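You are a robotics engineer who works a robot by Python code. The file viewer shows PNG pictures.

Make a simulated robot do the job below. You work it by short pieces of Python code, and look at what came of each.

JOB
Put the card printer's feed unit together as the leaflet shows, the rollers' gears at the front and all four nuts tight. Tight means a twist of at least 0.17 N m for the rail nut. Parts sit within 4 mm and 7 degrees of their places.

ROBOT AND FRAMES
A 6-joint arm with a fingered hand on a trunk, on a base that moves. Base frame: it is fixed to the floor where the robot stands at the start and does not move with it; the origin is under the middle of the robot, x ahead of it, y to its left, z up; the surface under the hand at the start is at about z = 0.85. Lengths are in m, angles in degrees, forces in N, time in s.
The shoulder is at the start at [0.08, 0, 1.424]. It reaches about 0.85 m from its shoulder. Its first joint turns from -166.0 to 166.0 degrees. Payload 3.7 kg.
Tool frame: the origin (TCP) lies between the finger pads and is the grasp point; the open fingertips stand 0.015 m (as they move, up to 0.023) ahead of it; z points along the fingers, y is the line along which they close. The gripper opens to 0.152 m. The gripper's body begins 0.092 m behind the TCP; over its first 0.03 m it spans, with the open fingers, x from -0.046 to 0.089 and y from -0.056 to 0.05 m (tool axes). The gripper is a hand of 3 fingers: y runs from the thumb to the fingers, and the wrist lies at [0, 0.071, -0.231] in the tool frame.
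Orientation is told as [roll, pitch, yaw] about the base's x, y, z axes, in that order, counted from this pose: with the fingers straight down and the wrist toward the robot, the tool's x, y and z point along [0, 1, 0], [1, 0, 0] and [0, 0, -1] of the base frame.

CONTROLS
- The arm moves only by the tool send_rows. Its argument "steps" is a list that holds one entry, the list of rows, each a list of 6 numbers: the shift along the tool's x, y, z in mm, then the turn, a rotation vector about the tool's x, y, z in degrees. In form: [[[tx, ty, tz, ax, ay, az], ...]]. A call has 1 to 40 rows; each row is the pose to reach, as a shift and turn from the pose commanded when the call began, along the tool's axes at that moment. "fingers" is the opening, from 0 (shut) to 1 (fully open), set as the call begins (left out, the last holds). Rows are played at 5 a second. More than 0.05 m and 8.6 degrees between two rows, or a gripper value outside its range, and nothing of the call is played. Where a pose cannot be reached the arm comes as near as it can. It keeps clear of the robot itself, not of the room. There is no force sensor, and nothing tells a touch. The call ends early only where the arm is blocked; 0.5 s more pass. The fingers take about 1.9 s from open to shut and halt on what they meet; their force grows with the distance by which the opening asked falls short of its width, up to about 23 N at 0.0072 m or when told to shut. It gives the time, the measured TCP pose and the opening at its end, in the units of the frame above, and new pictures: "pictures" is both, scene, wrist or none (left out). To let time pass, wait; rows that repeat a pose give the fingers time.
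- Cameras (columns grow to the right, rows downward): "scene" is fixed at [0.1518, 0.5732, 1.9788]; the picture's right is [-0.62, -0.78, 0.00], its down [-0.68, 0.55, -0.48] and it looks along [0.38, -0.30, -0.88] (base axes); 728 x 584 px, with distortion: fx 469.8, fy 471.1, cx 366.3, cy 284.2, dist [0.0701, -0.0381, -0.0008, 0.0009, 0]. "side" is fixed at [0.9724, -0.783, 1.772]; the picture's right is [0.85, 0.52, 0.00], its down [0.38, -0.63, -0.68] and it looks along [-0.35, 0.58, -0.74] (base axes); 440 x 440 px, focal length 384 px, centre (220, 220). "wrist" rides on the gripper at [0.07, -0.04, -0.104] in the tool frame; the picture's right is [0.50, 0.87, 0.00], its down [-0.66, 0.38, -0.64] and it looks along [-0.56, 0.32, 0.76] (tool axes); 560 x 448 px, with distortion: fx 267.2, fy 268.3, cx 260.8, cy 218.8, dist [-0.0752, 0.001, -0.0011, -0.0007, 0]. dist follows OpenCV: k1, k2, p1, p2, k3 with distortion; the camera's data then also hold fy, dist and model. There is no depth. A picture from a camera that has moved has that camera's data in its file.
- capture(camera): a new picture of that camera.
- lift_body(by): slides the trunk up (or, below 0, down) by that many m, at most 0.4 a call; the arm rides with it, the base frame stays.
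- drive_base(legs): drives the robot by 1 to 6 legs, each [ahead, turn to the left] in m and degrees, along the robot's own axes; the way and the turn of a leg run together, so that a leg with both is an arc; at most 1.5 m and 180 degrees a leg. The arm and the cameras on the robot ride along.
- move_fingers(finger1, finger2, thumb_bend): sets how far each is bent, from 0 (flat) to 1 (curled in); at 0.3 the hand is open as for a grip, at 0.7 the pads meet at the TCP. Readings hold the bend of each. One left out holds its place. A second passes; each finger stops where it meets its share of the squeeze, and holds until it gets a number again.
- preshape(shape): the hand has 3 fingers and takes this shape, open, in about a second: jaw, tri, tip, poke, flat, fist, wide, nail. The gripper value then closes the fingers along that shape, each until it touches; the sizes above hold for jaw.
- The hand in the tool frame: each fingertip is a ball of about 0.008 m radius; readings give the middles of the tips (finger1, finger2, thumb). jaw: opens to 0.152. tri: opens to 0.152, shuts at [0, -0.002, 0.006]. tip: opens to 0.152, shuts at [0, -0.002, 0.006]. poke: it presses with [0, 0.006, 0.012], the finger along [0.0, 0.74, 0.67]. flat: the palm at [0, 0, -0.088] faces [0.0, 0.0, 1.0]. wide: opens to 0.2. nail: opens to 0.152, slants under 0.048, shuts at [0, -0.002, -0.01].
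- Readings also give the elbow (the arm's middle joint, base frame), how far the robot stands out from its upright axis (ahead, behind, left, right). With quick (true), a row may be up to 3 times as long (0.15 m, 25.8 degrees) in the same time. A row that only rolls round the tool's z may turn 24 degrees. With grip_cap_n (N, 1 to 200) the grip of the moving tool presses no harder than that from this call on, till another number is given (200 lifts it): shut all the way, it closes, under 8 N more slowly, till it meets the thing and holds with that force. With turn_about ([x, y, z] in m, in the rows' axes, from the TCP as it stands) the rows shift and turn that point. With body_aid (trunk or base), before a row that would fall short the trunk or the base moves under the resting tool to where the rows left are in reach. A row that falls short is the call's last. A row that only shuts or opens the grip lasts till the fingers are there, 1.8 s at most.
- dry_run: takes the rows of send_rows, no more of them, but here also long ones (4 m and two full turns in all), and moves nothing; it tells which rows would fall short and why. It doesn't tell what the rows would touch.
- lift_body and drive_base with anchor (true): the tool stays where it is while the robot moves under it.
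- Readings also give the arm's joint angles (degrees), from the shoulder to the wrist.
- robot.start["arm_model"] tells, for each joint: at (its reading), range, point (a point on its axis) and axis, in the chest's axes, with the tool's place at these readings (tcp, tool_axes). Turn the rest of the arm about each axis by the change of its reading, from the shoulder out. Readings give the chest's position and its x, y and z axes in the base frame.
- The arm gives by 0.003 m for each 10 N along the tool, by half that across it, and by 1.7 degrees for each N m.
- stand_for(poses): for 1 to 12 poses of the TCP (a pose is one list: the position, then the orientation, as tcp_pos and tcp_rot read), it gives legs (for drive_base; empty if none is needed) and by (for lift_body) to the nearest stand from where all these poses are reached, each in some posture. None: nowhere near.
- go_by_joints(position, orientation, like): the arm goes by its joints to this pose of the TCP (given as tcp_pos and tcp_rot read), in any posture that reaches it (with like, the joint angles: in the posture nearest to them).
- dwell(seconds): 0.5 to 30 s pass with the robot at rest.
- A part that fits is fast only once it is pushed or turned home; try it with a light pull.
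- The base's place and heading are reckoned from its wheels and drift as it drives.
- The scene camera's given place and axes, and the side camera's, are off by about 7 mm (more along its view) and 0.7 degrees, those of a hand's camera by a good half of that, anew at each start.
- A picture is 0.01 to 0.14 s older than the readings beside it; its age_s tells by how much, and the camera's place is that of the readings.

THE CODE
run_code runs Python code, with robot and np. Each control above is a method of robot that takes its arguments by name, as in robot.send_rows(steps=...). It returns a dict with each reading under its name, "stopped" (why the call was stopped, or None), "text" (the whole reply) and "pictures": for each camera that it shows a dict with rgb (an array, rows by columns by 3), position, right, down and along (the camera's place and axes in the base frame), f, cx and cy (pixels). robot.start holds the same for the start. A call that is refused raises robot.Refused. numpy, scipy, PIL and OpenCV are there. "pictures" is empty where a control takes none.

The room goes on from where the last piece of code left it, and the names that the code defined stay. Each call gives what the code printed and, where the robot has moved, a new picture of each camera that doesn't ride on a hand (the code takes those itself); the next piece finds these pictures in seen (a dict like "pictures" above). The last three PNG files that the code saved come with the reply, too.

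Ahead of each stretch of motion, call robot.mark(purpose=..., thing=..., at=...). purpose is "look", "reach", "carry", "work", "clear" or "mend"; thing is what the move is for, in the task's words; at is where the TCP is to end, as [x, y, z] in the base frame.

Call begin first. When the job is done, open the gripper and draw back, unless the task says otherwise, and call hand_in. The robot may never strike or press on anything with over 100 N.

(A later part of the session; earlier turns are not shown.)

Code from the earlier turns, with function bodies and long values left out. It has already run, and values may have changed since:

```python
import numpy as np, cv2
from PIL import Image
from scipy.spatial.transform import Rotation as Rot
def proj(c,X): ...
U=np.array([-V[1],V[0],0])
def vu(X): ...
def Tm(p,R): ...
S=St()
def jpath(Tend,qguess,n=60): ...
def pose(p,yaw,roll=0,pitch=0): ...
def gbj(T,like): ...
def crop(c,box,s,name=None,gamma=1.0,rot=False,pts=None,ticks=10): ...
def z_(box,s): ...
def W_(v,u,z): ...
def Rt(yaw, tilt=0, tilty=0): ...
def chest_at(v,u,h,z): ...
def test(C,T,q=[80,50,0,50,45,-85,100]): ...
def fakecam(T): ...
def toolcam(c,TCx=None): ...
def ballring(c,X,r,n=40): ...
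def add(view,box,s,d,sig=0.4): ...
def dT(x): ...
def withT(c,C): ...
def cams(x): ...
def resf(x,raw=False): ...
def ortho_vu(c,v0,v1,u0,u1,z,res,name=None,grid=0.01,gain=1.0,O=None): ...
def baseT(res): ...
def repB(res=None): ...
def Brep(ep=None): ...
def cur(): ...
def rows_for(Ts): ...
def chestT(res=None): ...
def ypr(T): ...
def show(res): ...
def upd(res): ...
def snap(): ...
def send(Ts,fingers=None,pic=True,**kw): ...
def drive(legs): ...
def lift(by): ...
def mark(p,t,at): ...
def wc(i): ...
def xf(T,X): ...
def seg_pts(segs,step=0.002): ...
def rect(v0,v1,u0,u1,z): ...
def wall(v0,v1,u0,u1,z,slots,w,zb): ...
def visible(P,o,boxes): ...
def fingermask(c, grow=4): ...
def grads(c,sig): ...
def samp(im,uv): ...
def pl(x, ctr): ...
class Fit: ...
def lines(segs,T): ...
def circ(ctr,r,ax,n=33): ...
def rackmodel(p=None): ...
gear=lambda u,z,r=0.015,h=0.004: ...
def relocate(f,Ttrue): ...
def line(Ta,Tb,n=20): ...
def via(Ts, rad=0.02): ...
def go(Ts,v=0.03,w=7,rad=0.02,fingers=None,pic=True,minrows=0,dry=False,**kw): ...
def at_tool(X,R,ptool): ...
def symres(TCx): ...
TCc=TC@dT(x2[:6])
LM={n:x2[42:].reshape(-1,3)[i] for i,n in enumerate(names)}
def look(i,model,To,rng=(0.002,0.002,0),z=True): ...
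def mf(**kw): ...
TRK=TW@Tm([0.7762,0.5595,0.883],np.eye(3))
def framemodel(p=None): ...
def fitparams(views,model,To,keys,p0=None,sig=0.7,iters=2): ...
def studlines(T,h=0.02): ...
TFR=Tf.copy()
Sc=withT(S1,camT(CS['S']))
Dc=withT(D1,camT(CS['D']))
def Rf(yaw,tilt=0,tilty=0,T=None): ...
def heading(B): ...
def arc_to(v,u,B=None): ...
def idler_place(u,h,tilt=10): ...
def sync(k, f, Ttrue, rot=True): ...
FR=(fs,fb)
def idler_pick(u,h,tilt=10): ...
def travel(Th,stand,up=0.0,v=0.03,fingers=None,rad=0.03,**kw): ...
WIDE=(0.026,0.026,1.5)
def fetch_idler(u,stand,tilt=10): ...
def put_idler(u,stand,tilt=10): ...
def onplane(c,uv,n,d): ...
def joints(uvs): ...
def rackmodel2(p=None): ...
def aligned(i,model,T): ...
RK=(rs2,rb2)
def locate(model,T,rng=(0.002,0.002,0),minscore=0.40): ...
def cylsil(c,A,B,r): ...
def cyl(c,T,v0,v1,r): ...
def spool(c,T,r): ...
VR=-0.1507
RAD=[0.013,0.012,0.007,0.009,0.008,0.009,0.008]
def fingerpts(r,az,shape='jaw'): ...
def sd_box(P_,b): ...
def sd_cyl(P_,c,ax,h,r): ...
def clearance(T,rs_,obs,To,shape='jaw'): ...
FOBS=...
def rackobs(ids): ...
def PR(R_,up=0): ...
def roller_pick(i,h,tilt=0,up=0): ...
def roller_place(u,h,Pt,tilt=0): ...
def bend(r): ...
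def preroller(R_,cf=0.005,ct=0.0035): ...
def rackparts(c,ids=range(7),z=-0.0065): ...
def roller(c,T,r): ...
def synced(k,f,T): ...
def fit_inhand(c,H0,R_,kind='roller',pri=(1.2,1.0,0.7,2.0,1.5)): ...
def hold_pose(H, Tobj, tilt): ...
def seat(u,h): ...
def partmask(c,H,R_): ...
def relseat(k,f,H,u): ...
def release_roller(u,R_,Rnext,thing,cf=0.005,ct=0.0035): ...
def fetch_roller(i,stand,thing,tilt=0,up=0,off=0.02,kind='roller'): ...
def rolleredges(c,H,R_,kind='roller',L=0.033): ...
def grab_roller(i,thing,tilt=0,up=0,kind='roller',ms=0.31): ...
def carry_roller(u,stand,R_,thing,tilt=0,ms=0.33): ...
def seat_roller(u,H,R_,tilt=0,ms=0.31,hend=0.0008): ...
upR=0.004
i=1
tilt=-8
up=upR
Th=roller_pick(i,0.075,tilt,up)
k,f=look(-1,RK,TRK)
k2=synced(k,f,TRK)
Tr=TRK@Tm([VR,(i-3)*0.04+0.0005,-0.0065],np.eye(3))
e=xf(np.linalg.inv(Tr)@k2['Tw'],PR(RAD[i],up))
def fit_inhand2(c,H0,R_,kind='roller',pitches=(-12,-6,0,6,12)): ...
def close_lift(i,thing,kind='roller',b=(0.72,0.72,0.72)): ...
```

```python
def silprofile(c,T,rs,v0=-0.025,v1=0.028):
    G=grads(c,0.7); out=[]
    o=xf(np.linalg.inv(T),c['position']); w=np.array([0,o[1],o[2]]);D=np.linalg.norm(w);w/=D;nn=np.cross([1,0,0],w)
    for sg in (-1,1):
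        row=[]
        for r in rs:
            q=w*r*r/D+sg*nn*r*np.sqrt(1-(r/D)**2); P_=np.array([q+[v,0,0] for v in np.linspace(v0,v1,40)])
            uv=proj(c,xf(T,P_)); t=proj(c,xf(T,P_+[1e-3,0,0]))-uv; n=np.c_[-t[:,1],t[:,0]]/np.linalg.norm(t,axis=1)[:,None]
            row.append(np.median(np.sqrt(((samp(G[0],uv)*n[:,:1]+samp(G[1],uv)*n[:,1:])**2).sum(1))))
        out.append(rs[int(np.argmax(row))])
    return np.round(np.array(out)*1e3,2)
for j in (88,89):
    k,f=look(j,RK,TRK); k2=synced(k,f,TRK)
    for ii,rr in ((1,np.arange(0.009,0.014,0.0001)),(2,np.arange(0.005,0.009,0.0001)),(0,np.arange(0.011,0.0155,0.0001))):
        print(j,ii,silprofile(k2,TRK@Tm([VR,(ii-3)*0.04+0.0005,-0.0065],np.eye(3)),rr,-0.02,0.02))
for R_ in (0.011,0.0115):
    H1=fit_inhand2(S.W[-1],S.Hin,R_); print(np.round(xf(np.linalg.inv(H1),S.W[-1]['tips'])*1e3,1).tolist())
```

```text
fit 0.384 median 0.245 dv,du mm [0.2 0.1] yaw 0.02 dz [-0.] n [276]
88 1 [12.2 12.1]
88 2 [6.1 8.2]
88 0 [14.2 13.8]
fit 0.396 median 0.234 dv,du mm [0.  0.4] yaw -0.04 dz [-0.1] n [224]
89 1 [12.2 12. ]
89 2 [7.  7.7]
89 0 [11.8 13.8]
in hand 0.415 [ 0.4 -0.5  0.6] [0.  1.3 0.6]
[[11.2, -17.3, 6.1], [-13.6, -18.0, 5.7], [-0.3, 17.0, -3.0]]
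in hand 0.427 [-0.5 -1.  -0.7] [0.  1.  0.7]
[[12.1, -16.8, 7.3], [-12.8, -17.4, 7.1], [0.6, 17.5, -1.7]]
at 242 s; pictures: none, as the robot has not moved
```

```python
S.H=fit_inhand2(S.W[-1],S.Hin,0.0118)
T=hold_pose(S.H,seat(0,0),-8); ob=FOBS+[('black',np.array([0,s*0.056,-0.0065]),0,0.033,0.0083) for s in (-1,1)]
print(clearance(T,(0.015,0.015,0.028),ob,TFR),clearance(T,(0.021,0.021,0.04),ob,TFR))
carry_roller(0,(0.10,-0.77),0.0118,'red roller',tilt=-8)
```

```text
in hand 0.42 [-0.9 -1.4 -1.6] [0.  1.5 0.5]
{'f1': ('wall', 12.2), 'f2': ('wall', 12.1), 'th': ('black', 17.5)} {'f1': ('wall', 8.1), 'f2': ('wall', 8.0), 'th': ('black', 8.0)}
leg [-0.982 -5.761] heading 83.6
ik worst 0.0000 min [  72.   37.   78.   31. -109.  113.] max [  76.   42.   81.   33. -103.  119.] end [  76.   42.   78.   33. -109.  113.]
t 243.7 stop None open 0.0218 bend [0.66, 0.66, 0.65] q [75.5, 41.5, 0.0, 78.5, 33.3, -109.2, 113.2] trunk [-0.707, 0.133]
t 248.9 stop None open 0.0218 bend [0.66, 0.66, 0.65] q [75.5, 41.5, 0.0, 78.4, 33.3, -109.2, 113.3] trunk [-0.707, 0.133]
base [ 0.1005 -0.7538  0.    ] 83.79 [0.2147, -0.6954, 93.3]
pic 92 cmd [ 0.6084 -0.5666  0.9763] [  1.48  -7.88 -91.51] | cam [2.2, 0.6, 0.2] [0.03, 0.27, 0.11] fk [1.4, 1.1, 0.0] [-0.01, 0.16, 0.12] tcp [1.8, 0.4, 0.9]
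in hand: dv,du,dz mm [-0.04 -0.06 -0.98] pitch,yaw [ 3.3  -0.61] score 0.405
fit 0.461 median 0.201 dv,du mm [-5.3  7.9] yaw 0.19 dz [-0.5] n [562]
base [ 0.105  -0.7602  0.    ] 83.6 object seen higher by mm -0.5
sync shift mm [1.2 0.6 0.5] [0.01 0.21 0.11]
at 249 s; pictures: scene, side, b.png
```

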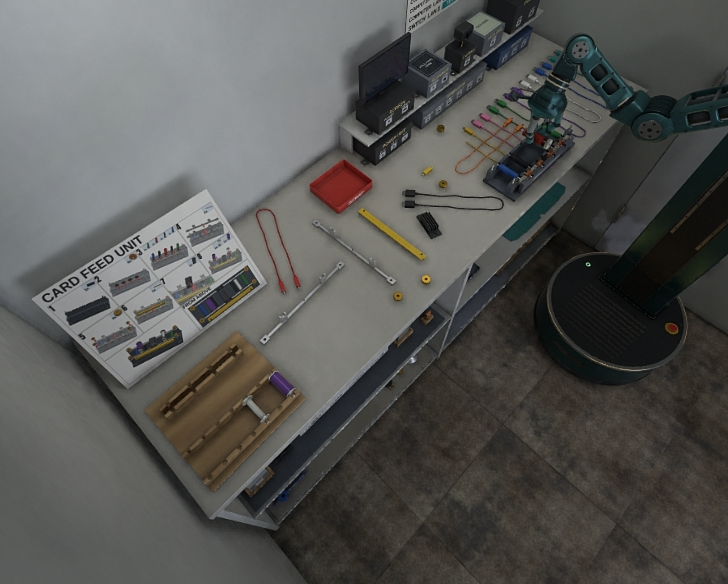

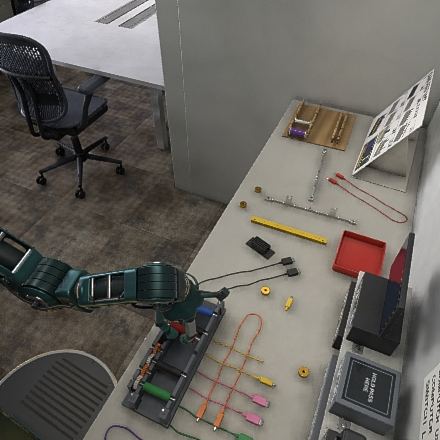

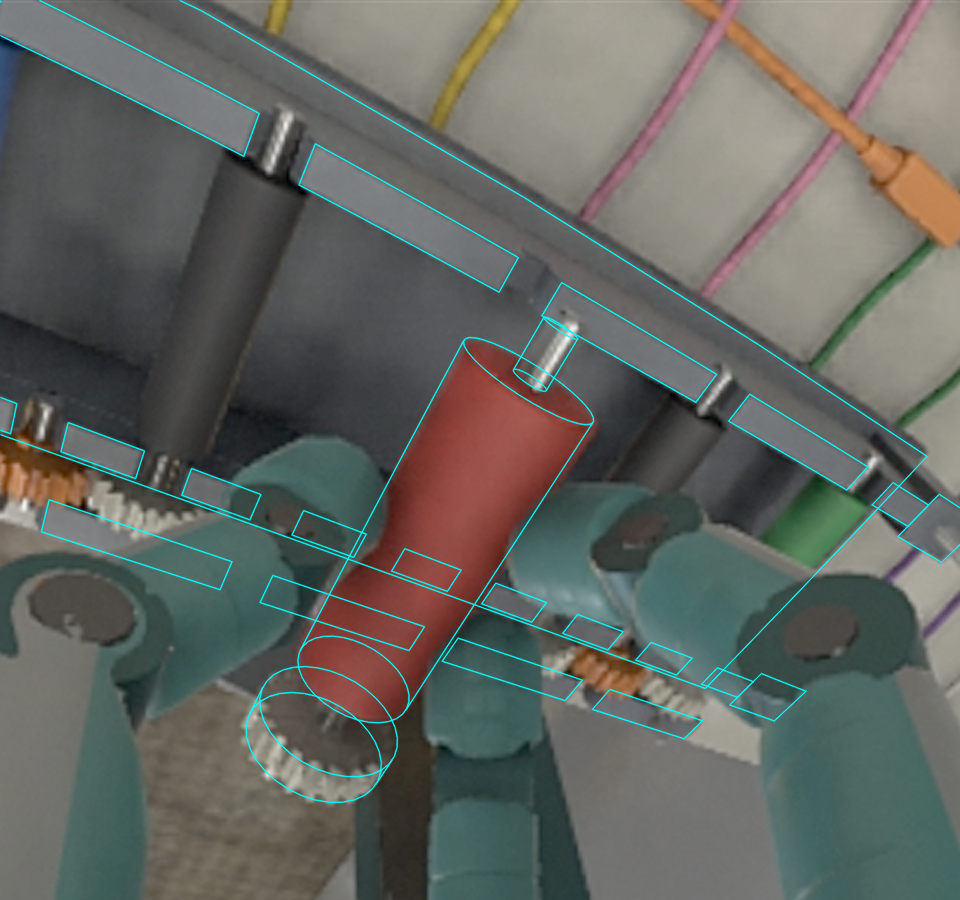

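```python
kt=toolcam(S.W[92],TCc)
Ha=fit_inhand2(S.W[91],S.Hin,0.012,pitches=(-3,0,3,6)); Hb=fit_inhand2(S.W[92],S.Hin,0.012,pitches=(-3,0,3,6))
ims=[crop(toolcam(S.W[91],TCc),(170,90,310,280),5,None,1.6),crop(kt,(170,90,310,280),5,None,1.6),crop(kt,(170,90,310,280),5,None,1.6,pts=roller(kt,Hb,0.012))]
Image.fromarray(np.hstack(ims)).save('a.png'); print(S.W[92]['tips'])
```

```text
in hand 0.412 [-1.4 -1.7 -2.6] [0.  2.2 0.1]
in hand 0.398 [-1.3 -1.7 -3.3] [-0.   5.6 -0.5]
[[ 0.0121  0.007   0.0085]
 [-0.0127  0.0079  0.0084]
 [ 0.0001 -0.0281  0.0127]]
at 249 s; pictures: none, as the robot has not moved
```

View /a.png

```text
The path /a.png does not exist. Please provide a valid path.
```

```python
import os; print(os.getcwd(), os.path.abspath('a.png'))
Image.fromarray(np.hstack(ims)).save('c.png')
```

```text
/workdir/runs/start0 /workdir/runs/start0/a.png
at 249 s; pictures: none, as the robot has not moved
```

```python
ims=[crop(toolcam(S.W[91],TCc),(175,90,305,280),5,None,1.6),crop(kt,(175,90,305,280),5,None,1.6),crop(kt,(175,90,305,280),5,None,1.6,pts=roller(kt,Hb,0.012))]
Image.fromarray(np.hstack(ims)).save('c.png')
```

```text
at 249 s; pictures: c.png
```

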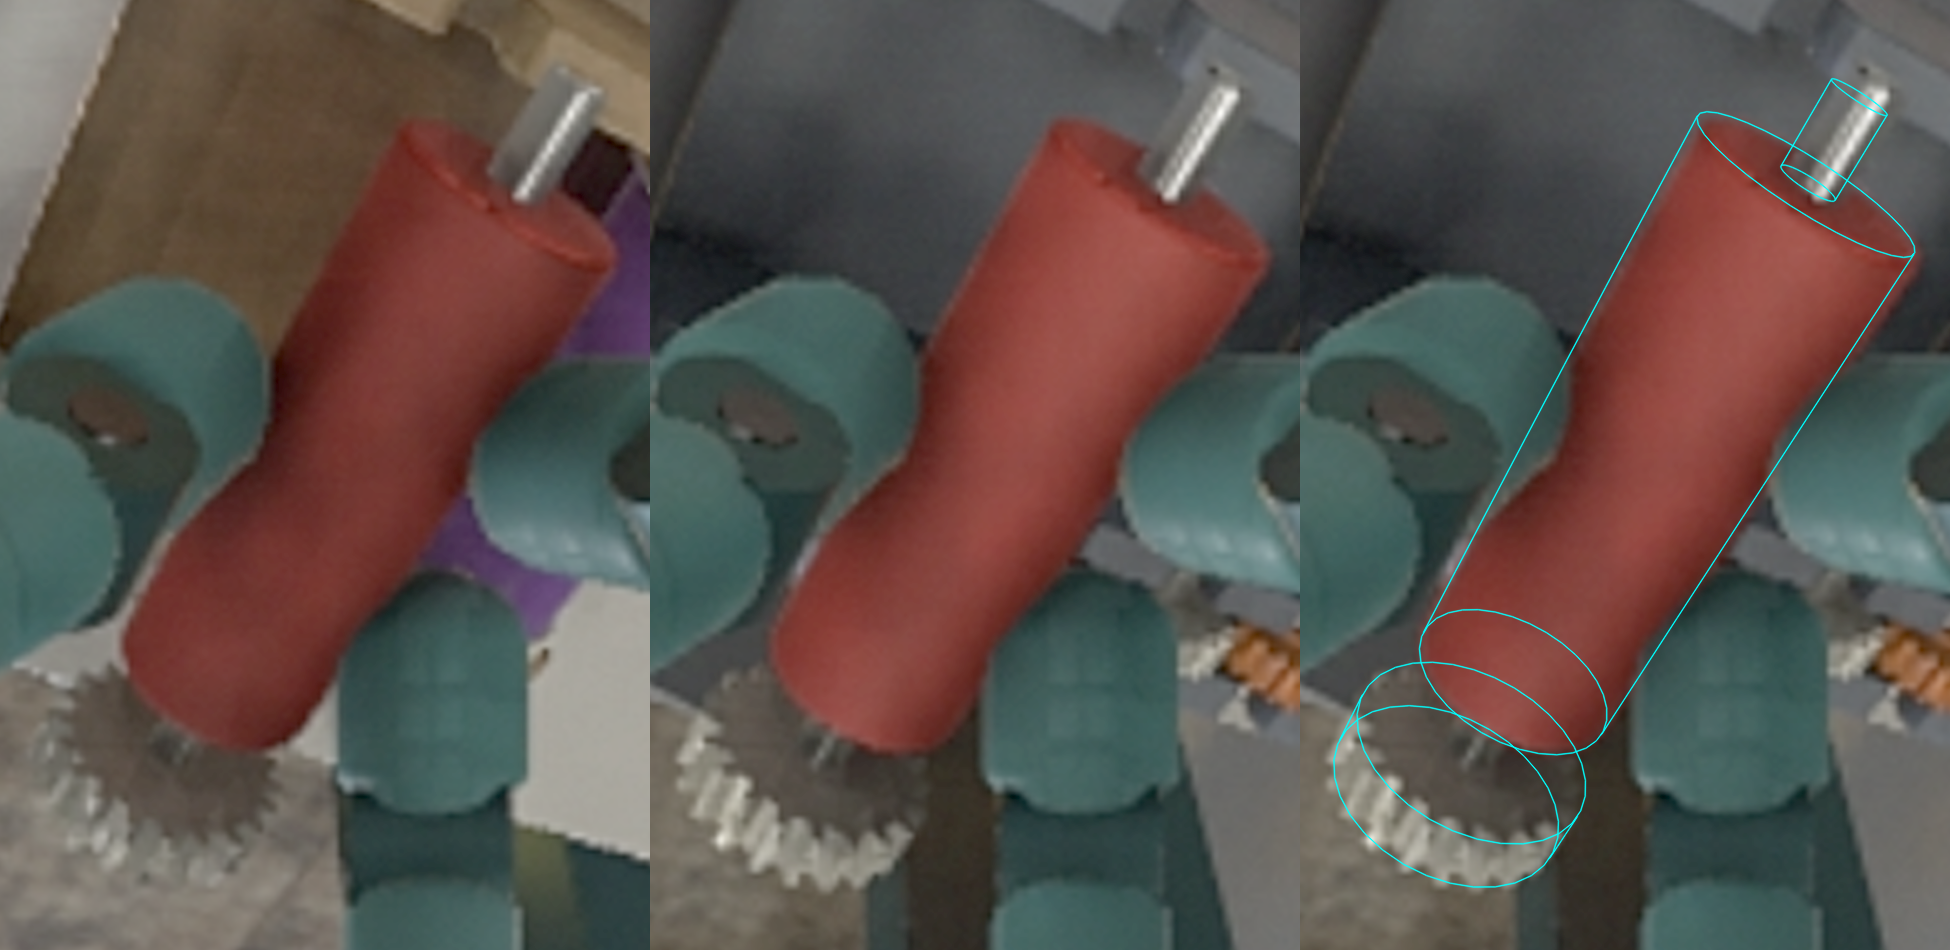

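```python
from scipy.optimize import least_squares
from scipy.ndimage import gaussian_filter, map_coordinates
def redmap(c):
    a=c['rgb'].astype(float)+4; return gaussian_filter((a[...,0]-a[...,1])/(a[...,0]+a[...,1]),0.5)
def bodyedges(c,T,R_,v0,v1,far=True):
    o=xf(np.linalg.inv(T),c['position']); w=np.array([0,o[1],o[2]]);D=np.linalg.norm(w);w/=D;nn=np.cross([1,0,0],w);P_=[];Dd=[];lab=[]
    for sg in (-1,1):
        q=w*R_*R_/D+sg*nn*R_*np.sqrt(1-(R_/D)**2)
        for s in np.linspace(0.04,0.96,40): P_.append(q+[v0+(v1-v0)*s,0,0]);Dd.append([1,0,0]);lab.append(sg)
    a=np.arctan2(o[2],o[1])
    for t in np.radians(np.linspace(-70,70,20))+a: P_.append([v0,R_*np.cos(t),R_*np.sin(t)]);Dd.append([0,-np.sin(t),np.cos(t)]);lab.append(2)
    if far:
        for t in np.radians(np.r_[np.linspace(95,145,8),np.linspace(215,265,8)])+a: P_.append([v1,R_*np.cos(t),R_*np.sin(t)]);Dd.append([0,-np.sin(t),np.cos(t)]);lab.append(3)
    P_=np.array(P_);Dd=np.array(Dd,float)
    uv=proj(c,xf(T,P_)); t=proj(c,xf(T,P_+Dd*1e-3))-uv; n=np.c_[-t[:,1],t[:,0]]/np.linalg.norm(t,axis=1)[:,None]
    ctr=proj(c,xf(T,np.array([(v0+v1)/2,0,0]))); n*=np.sign(((uv-ctr)*n).sum(1))[:,None]
    return uv,n,np.array(lab)
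def edgepts(M,uv,n,rng=3.5,thr=0.08):
    s=np.arange(-rng,rng+0.01,0.25); Q=uv[:,None]+n[:,None]*s[None,:,None]
    I=map_coordinates(M,[Q[...,1],Q[...,0]],order=1); g_=-np.gradient(I,axis=1); j=g_.argmax(1); ok=(j>1)&(j<len(s)-2)&(I[:,0]-I[:,-1]>thr)
    return uv+n*s[j][:,None],ok
k,f=look(89,RK,TRK); k89=synced(k,f,TRK); Tr=TRK@Tm([VR,-0.08+0.0005,-0.0065],np.eye(3))
uv,n,lab=bodyedges(k89,Tr,0.012,-0.033,0.033,False); E,ok=edgepts(redmap(k89),uv,n)
d=((E-uv)*n).sum(1)
for l in (-1,1,2): print(l,np.round(d[ok&(lab==l)],1))
M=redmap(kt)
for L0,L1 in ((-0.033,0.033),(-0.032,0.032)):
  for R_ in (0.0115,0.012):
    H=Ha.copy()
    for it in range(3):
        uv,n,lab=bodyedges(kt,H,R_,L0,L1); E,ok=edgepts(M,uv,n)
        def Hx(y): return H@Tm(y[:3]*1e-3,Rot.from_rotvec(np.radians([0,y[3],y[4]])).as_matrix())
        r=least_squares(lambda y:((E-bodyedges(kt,Hx(y),R_,L0,L1)[0])*n).sum(1)[ok],np.zeros(5),loss='cauchy',f_scale=0.3,diff_step=None); H=Hx(r.x)
    D=np.linalg.inv(S.Hin)@H; print(L0,R_,ok.sum(),round(r.cost,2),np.round(D[:3,3]*1e3,1),np.round(np.degrees(Rot.from_matrix(D[:3,:3]).as_rotvec()),1))
```

```text
fit 0.396 median 0.234 dv,du mm [0.  0.4] yaw -0.04 dz [-0.1] n [224]
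-1 [ 1.5 -2.2 -0.5 -1.5 -1.7 -1.2  2.   1.8 -1.5 -2.2 -2.  -1.7 -1.2  2.8  3.  -1.7 -1.8 -2.  -1.5 -1.3 -1.3 -1.8 -1.7 -1.5 -1.   2.2  2.5 -1.5 -1.5 -1.5 -1.2
 -1.7 -2.   2.3  1.8]
1 [ 2.5  1.8 -1.7  2.3  1.5  1.   0.7  0.3  1.   0.   0.7  1.   1.3  2.  -0.5  1.5  1.5  1.5  1.7  1.8  1.5  1.5  1.5 -1.7  1.7  2.2  2.   1.8  2.   1.   0.7
 -0.3 -0.3 -0.5  0.7  1.   2.   2.   1.5]
2 [-1.2 -1.5 -1.5  0.5  0.5  1.5  0.5  0.2 -0.5  0.   0.8 -0.8 -0.2  0.   0.5  0.5  0.5  0.   0.7  1.5]
-0.033 0.0115 101 7.48 [ 0.5 -0.   2.1] [ 0.  -1.8  1.3]
-0.033 0.012 102 6.83 [-1.1 -1.6 -1.7] [-0.   2.9 -0.2]
-0.032 0.0115 101 6.59 [1.6 0.3 2.9] [-0.   1.3  0.1]
-0.032 0.012 100 6.38 [ 0.4 -0.9  0. ] [-0.   4.4 -0.8]
at 249 s; pictures: none, as the robot has not moved
```

```python
S.H=S.Hin@Tm([-0.0004,-0.0012,-0.0015],Rot.from_euler('y',3,degrees=True).as_matrix())
seat_roller(0,S.H,0.0118,tilt=-8,hend=0.001)
```

```text
ik worst 0.0000 min [  76.   37.   78.   33. -109.  108.] max [  77.   41.   80.   33. -105.  112.] end [  77.   37.   78.   33. -105.  108.]
t 250.6 stop None open 0.0218 bend [0.66, 0.66, 0.65] q [76.9, 36.8, 0.0, 78.6, 32.6, -104.9, 108.4] trunk [-0.707, 0.133]
pic 93 cmd [ 0.6078 -0.5849  0.9364] [  2.94  -7.88 -91.42] | cam [-1.5, 0.1, -0.4] [-0.09, 0.01, -0.04] fk [-1.0, -0.3, 0.8] [-0.2, -0.03, -0.02] tcp [-2.2, -0.2, 1.1]
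fit 0.443 median 0.251 dv,du mm [0.1 1.3] yaw -0.04 dz [0.3] n [435]
base [ 0.1049 -0.7619  0.    ] 83.64 object seen higher by mm 0.3
sync shift mm [-0.8 -0.1 -0.1] [-0.14 -0.01 -0.03]
axle far [-0.1 -2.2 25.3] near [-0.1 -2.2 25.1]
ik worst 0.0000 min [  77.   36.   75.   32. -104.  106.] max [  77.   37.   78.   33. -101.  108.] end [  77.   36.   75.   32. -101.  106.]
t 252.1 stop None open 0.0218 bend [0.66, 0.66, 0.65] q [76.6, 35.7, 0.0, 75.2, 31.9, -101.0, 106.2] trunk [-0.707, 0.133]
pic 94 cmd [ 0.6078 -0.5849  0.9121] [  2.94  -7.88 -91.42] | cam [1.9, 1.1, 1.1] [0.01, 0.02, 0.09] fk [-0.1, -0.3, 0.7] [-0.16, 0.06, 0.0] tcp [0.5, -0.0, 0.4]
in hand: dv,du,dz mm [-0.35 -0.13 -0.59] pitch,yaw [1.35 0.06] score 0.422
fit 0.425 median 0.241 dv,du mm [0.2 0.4] yaw 0.05 dz [0.6] n [414]
axle far [-0.7  0.1 -0.4] near [-0.7  0.1  1.3]
at 252 s; pictures: scene, side, a.png
```

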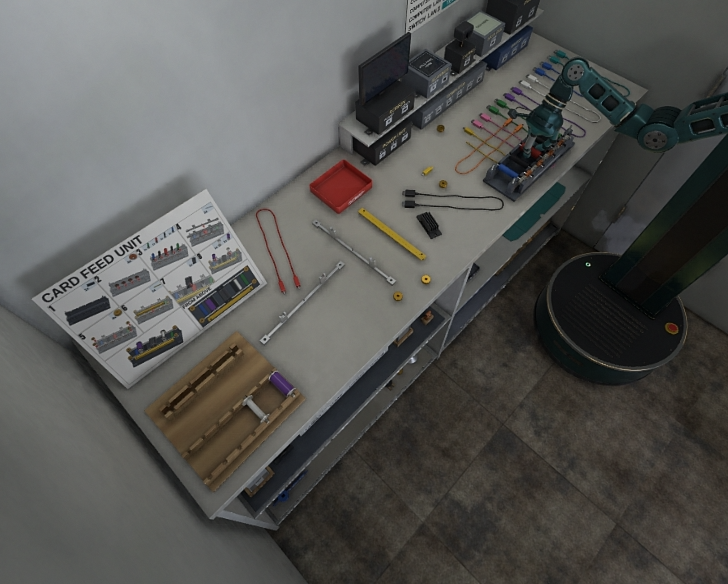

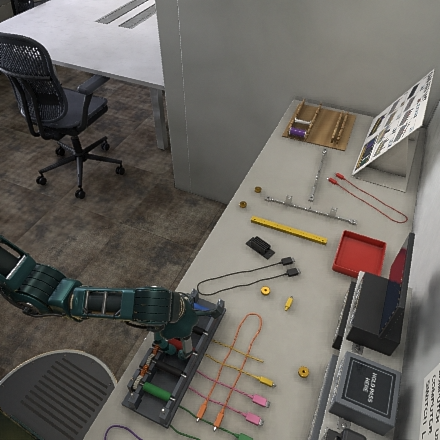

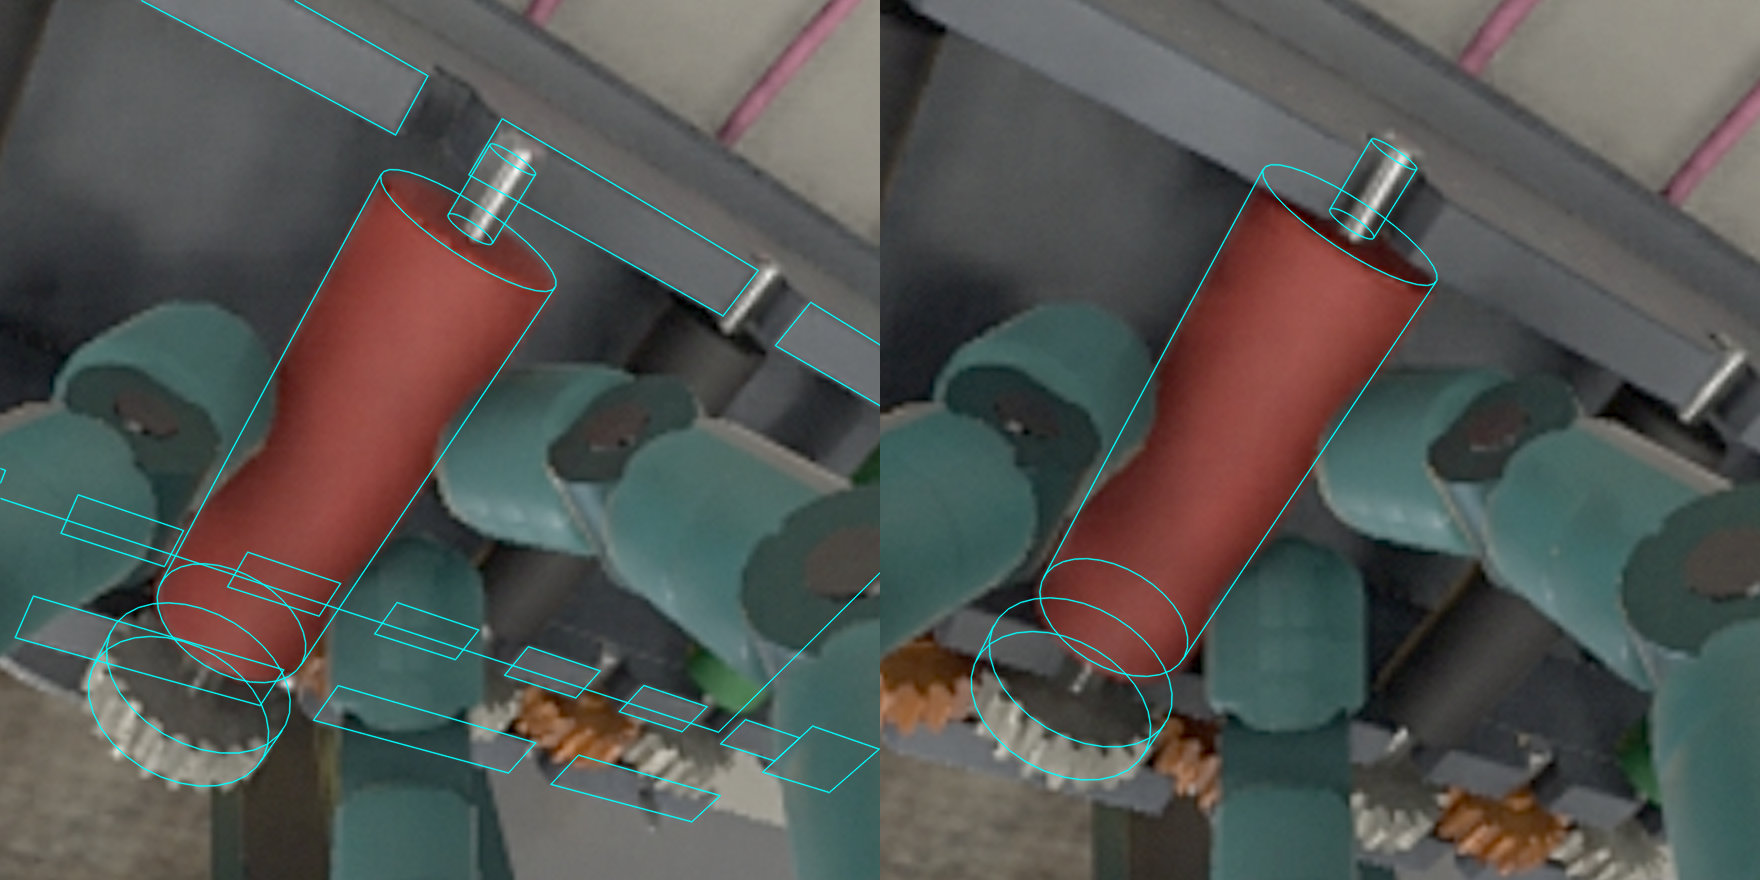

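```python
release_roller(0,0.012,0.012,'red roller',cf=0.005,ct=0.003)
k,f=look(-1,FR,TFR); k2=synced(k,f,TFR); crop(k2,(0,0,560,448),2.5,'c.png',1.5)
```

```text
t 253.3 stop None open 0.0364 bend [0.63, 0.63, 0.55] q [76.6, 35.6, 0.0, 75.3, 31.9, -101.0, 106.2] trunk [-0.707, 0.133]
[[0.0181, 0.0107, 0.0071], [-0.0192, 0.0111, 0.0072], [0.0001, -0.037, 0.0058]]
ik worst 0.0000 min [  77.   36.   76.   32. -108.  107.] max [  77.   38.   80.   33. -102.  111.] end [  77.   38.   80.   33. -108.  111.]
t 254.8 stop None open 0.0358 bend [0.63, 0.63, 0.55] q [76.6, 38.1, 0.0, 80.7, 33.0, -107.6, 110.5] trunk [-0.707, 0.133]
pic 95 cmd [ 0.6078 -0.5849  0.9571] [  2.94  -7.88 -91.42] | cam [0.7, 0.9, -0.7] [-0.1, 0.06, -0.03] fk [0.0, -0.4, 0.2] [-0.25, 0.02, 0.04] tcp [0.1, 0.3, -0.0]
fit 0.483 median 0.265 dv,du mm [-0.4 -0.3] yaw -0.13 dz [0.4] n [551]
fit 0.483 median 0.265 dv,du mm [-0.4 -0.3] yaw -0.13 dz [0.4] n [551]
at 255 s; pictures: scene, side, b.png, c.png
```

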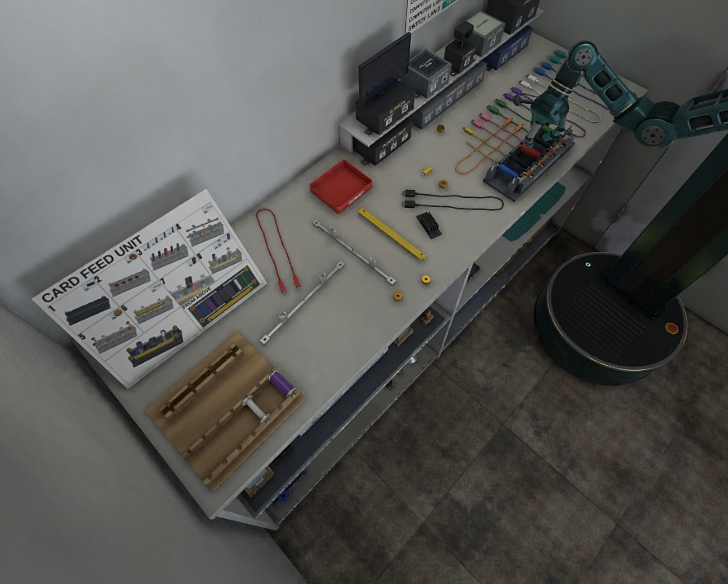

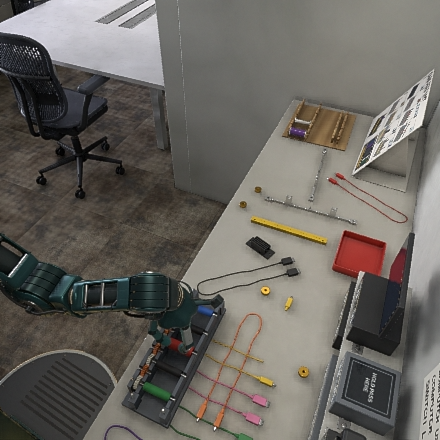

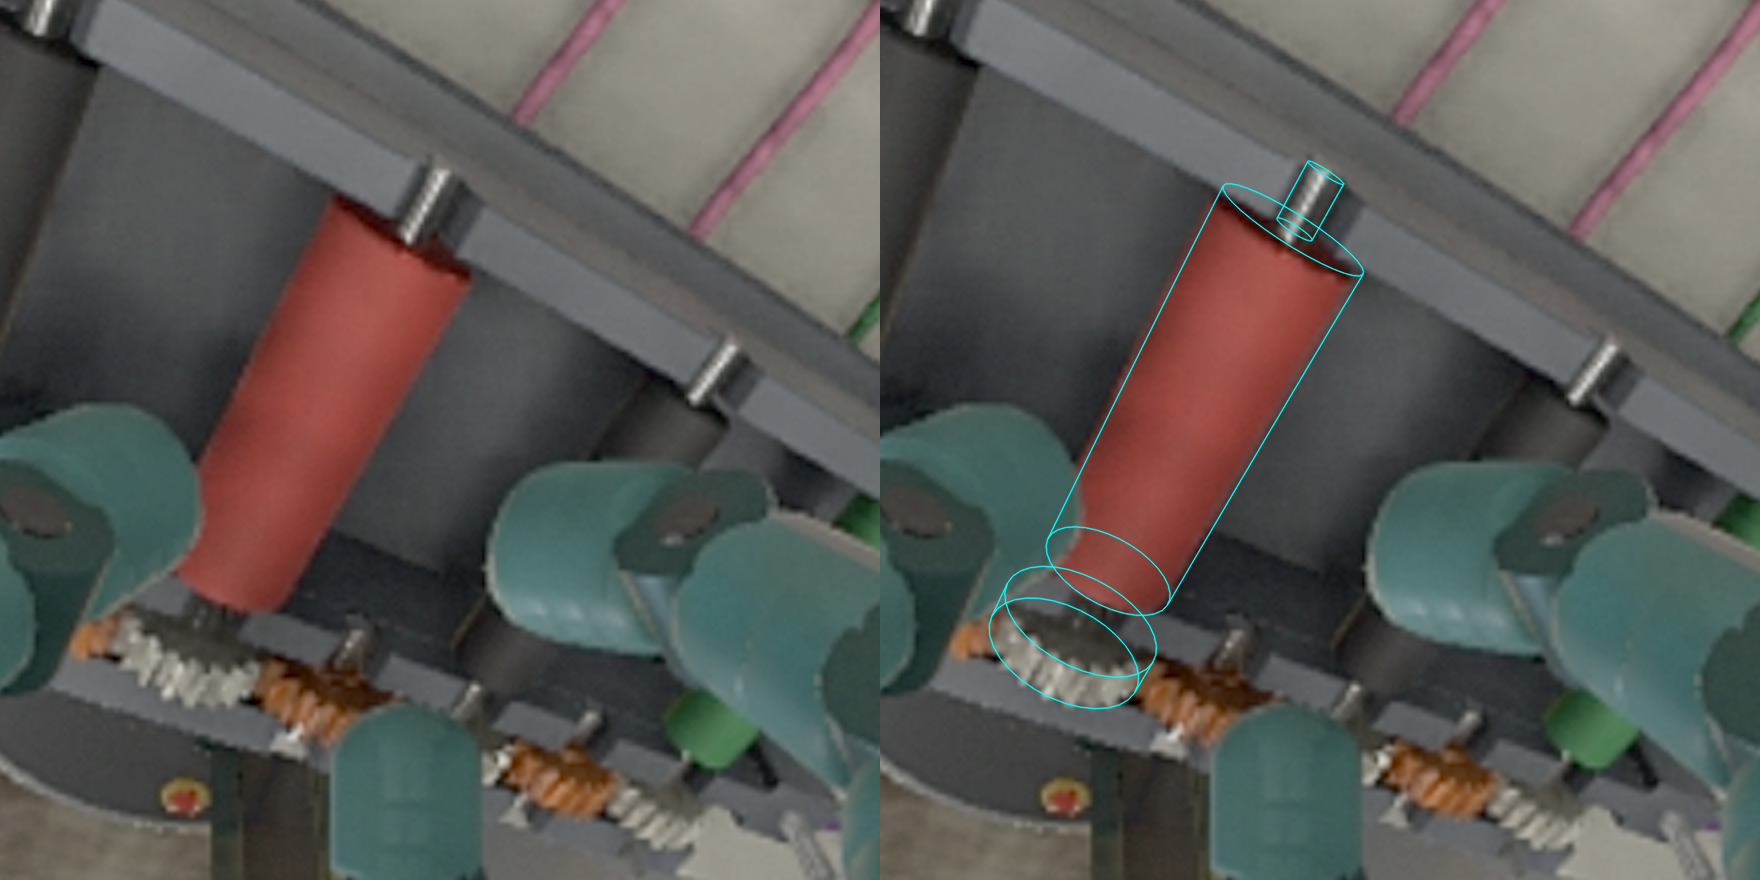

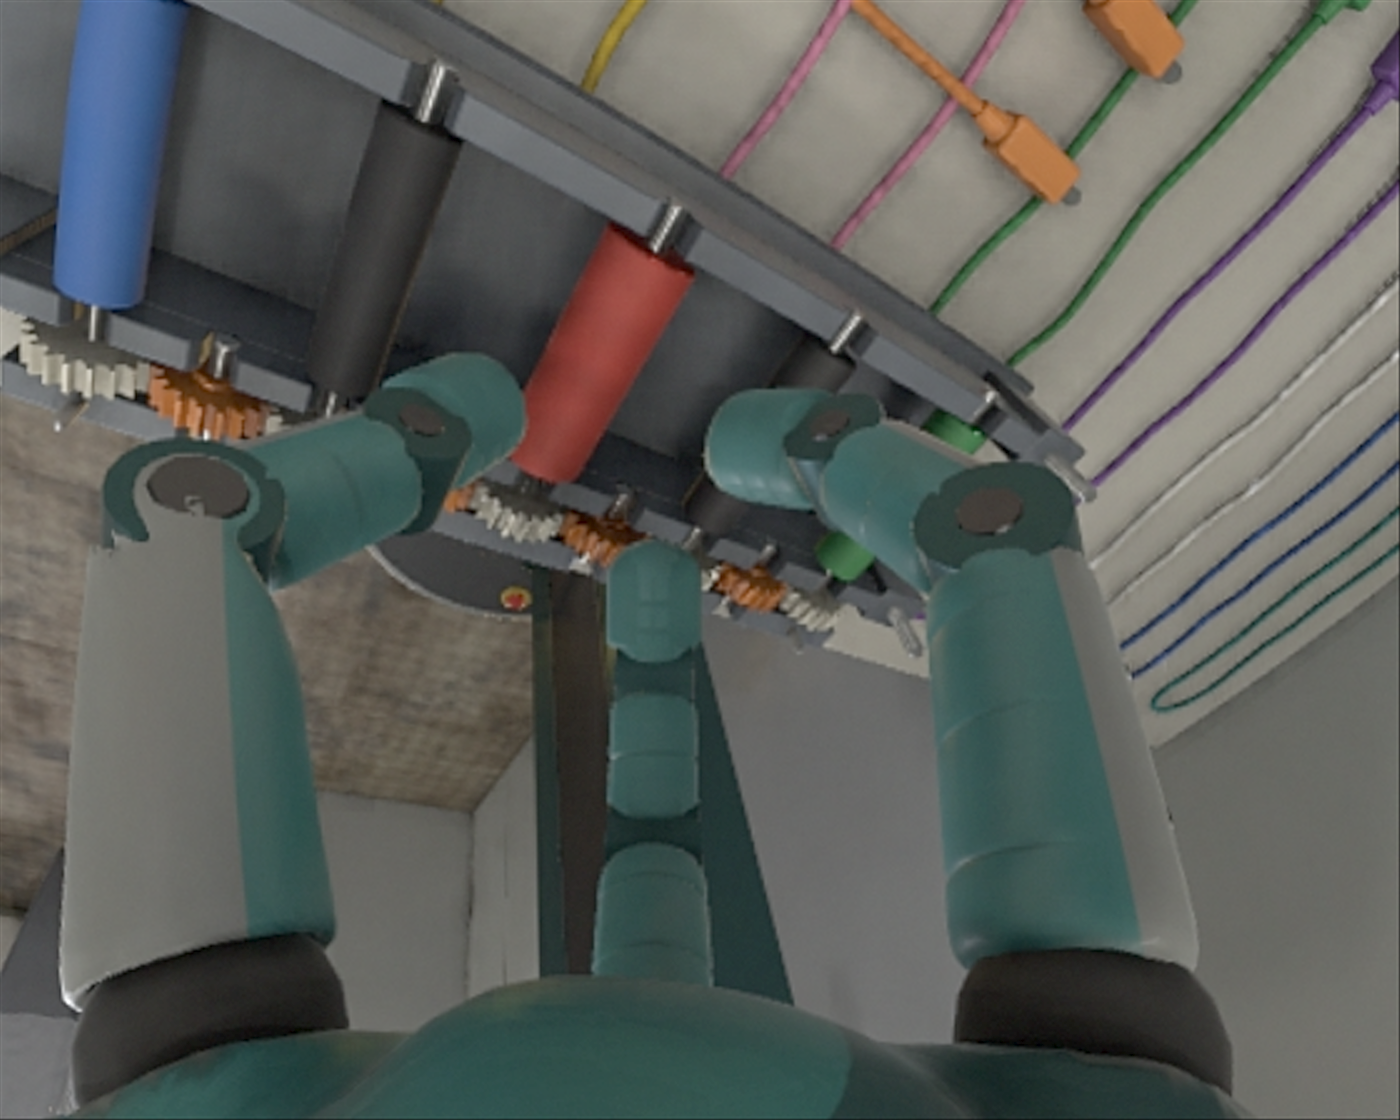

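```python
print({k:np.round(vu(v),4).tolist() if np.size(v)==3 else v for k,v in LM.items()})
def views_of(X,maxd=0.6):
    out=[]
    for j in range(len(S.W)):
        try: k=wc(j)
        except Exception as e: continue
        D=X-np.array(k['position']); z=D@np.array(k['along'])
        if z<=0.02: continue
        uv=proj(k,X); d=np.linalg.norm(D)
        if 0<uv[0]<560 and 0<uv[1]<448 and d<maxd and z/d>0.55: out.append((j,round(d,3),np.round(uv).astype(int).tolist()))
    return out
for nm,X in [('r1c',W_(0.777,0.04,0.86)),('r2c',W_(0.758,0.24,0.86)),('r2e',W_(0.745,0.385,0.86)),('nutA',W_(0.585,0.064,0.86)),('nutC',W_(0.741,-0.323,0.86)),('head',W_(0.667,-0.18,0.86)),('leaf',W_(0.95,0.5,0.95))]:
    print(nm,views_of(X,0.42))
```

```text
{'cVID': [0.9452, -0.5463, 0.875], 'cam': [0.9545, -0.6868, 0.9724], 'cov1': [0.8474, -0.0823, 0.8651], 'cov2': [0.6238, -0.081, 0.865], 'estop': [-0.0534, 0.203, 0.2493], 'l1': [0.9347, -0.9059, 0.8766], 'l2': [0.9326, -0.9619, 0.8777], 'l3': [0.9331, -1.0212, 0.8764], 'lan': [0.9373, -0.7615, 0.8767], 'led': [-0.1066, -0.1795, 0.2505], 'nutA': [0.584, 0.0636, 0.8653], 'nutB': [0.5625, -0.0274, 0.8649], 'nutC': [0.7408, -0.323, 0.8639], 'nutD': [0.8957, -0.5029, 0.8639], 'oT2': [0.5558, -0.4456, 0.9021], 'p12': [0.9467, -0.3262, 0.8764], 'p19': [0.9488, -0.2739, 0.876], 'p5': [0.9464, -0.3786, 0.8765], 'pin': [0.5494, -0.4632, 0.9125], 'plateFL': [0.5431, -0.4164, 0.8605], 'plateFR': [0.537, -0.734, 0.8615], 'postBL': [0.6561, -0.4213, 0.9022], 'postFL': [0.5507, -0.4225, 0.9173], 'r1a': [0.9208, 0.042, 0.8585], 'r1b': [0.6322, 0.0363, 0.8579], 'r2a': [0.7694, 0.0967, 0.8585], 'sPOW': [0.9624, -0.3152, 0.9727], 'sVID': [0.9597, -0.3865, 0.9745], 'sign': [0.9519, -0.8223, 0.9734], 'studBL': [0.649, -0.4327, 0.921], 'studBR': [0.6426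, -0.7223, 0.9213], 'studFL': [0.5738, -0.4309, 0.9221], 'studFR': [0.5672, -0.7201, 0.9222], 'usb1': [0.9454, -0.6011, 0.8749], 'usb2': [0.9429, -0.6555, 0.8751], 'usb3': [0.94, -0.7087, 0.8761], 'yend': [0.7991, -0.5147, 0.857], 'ytip': [0.8104, -0.3574, 0.8568]}
r1c []
r2c [(5, np.float64(0.372), [454, 271]), (6, np.float64(0.321), [474, 309]), (7, np.float64(0.321), [474, 309]), (8, np.float64(0.321), [474, 309]), (9, np.float64(0.309), [486, 333]), (10, np.float64(0.31), [486, 332]), (11, np.float64(0.308), [487, 336]), (12, np.float64(0.308), [486, 334]), (13, np.float64(0.308), [485, 334]), (14, np.float64(0.316), [479, 319]), (15, np.float64(0.316), [479, 319]), (16, np.float64(0.305), [496, 350]), (17, np.float64(0.304), [497, 352]), (18, np.float64(0.304), [496, 352]), (19, np.float64(0.314), [486, 329]), (24, np.float64(0.387), [503, 315]), (25, np.float64(0.362), [523, 357]), (26, np.float64(0.357), [531, 370]), (27, np.float64(0.357), [532, 371]), (28, np.float64(0.366), [519, 347]), (34, np.float64(0.416), [552, 372]), (87, np.float64(0.342), [519, 107]), (91, np.float64(0.334), [559, 135])]
r2e [(4, np.float64(0.414), [339, 160]), (5, np.float64(0.287), [351, 216]), (6, np.float64(0.228), [348, 246]), (7, np.float64(0.228), [348, 246]), (8, np.float64(0.228), [348, 246]), (9, np.float64(0.211), [352, 269]), (10, np.float64(0.211), [353, 268]), (11, np.float64(0.209), [352, 272]), (12, np.float64(0.21), [351, 270]), (13, np.float64(0.21), [350, 270]), (14, np.float64(0.221), [349, 256]), (15, np.float64(0.221), [349, 256]), (16, np.float64(0.202), [358, 287]), (17, np.float64(0.201), [358, 289]), (18, np.float64(0.201), [358, 290]), (19, np.float64(0.216), [355, 267]), (24, np.float64(0.281), [403, 262]), (25, np.float64(0.248), [413, 306]), (26, np.float64(0.241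), [418, 322]), (27, np.float64(0.241), [418, 322]), (28, np.float64(0.254), [410, 296]), (33, np.float64(0.321), [442, 289]), (34, np.float64(0.293), [462, 333]), (35, np.float64(0.287), [466, 349]), (36, np.float64(0.287), [465, 350]), (37, np.float64(0.3), [454, 324]), (42, np.float64(0.36), [470, 310]), (43, np.float64(0.344), [497, 355]), (44, np.float64(0.338), [504, 371]), (45, np.float64(0.338), [504, 371]), (46, np.float64(0.348), [493, 346]), (60, np.float64(0.341), [555, 147]), (69, np.float64(0.306), [522, 130]), (78, np.float64(0.289), [496, 87]), (79, np.float64(0.267), [549, 129]), (82, np.float64(0.274), [535, 122]), (87, np.float64(0.241), [418, 20]), (88, np.float64(0.208), [487, 48]), (89, np.float64(0.194), [516, 62]), (90, np.float64(0.195), [516, 63]), (91, np.float64(0.219), [471, 44])]
nutA []
nutC [(0, np.float64(0.416), [430, 162])]
head [(0, np.float64(0.373), [471, 20])]
leaf []
at 255 s; pictures: none, as the robot has not moved
```

```python
a=crop(wc(6),(320,200,560,400),4,None,1.2); b=crop(wc(87),(390,0,560,200),4,None,1.2)
Image.fromarray(np.hstack([a,b])).save('a.png')
sc=dict(Sc); sc['rgb']=seen['scene']['rgb']; sd=dict(Dc); sd['rgb']=seen['side']['rgb']
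a=crop(sc,(245,195,455,355),5,None,1.2); b=crop(sd,(230,130,370,263.4),6,None,1.2)
Image.fromarray(np.hstack([a,b[:800]])).save('b.png')
crop(sc,(30,180,280,400),6,'c.png',1.2);
```

```text
at 255 s; pictures: a.png, b.png, c.png
```

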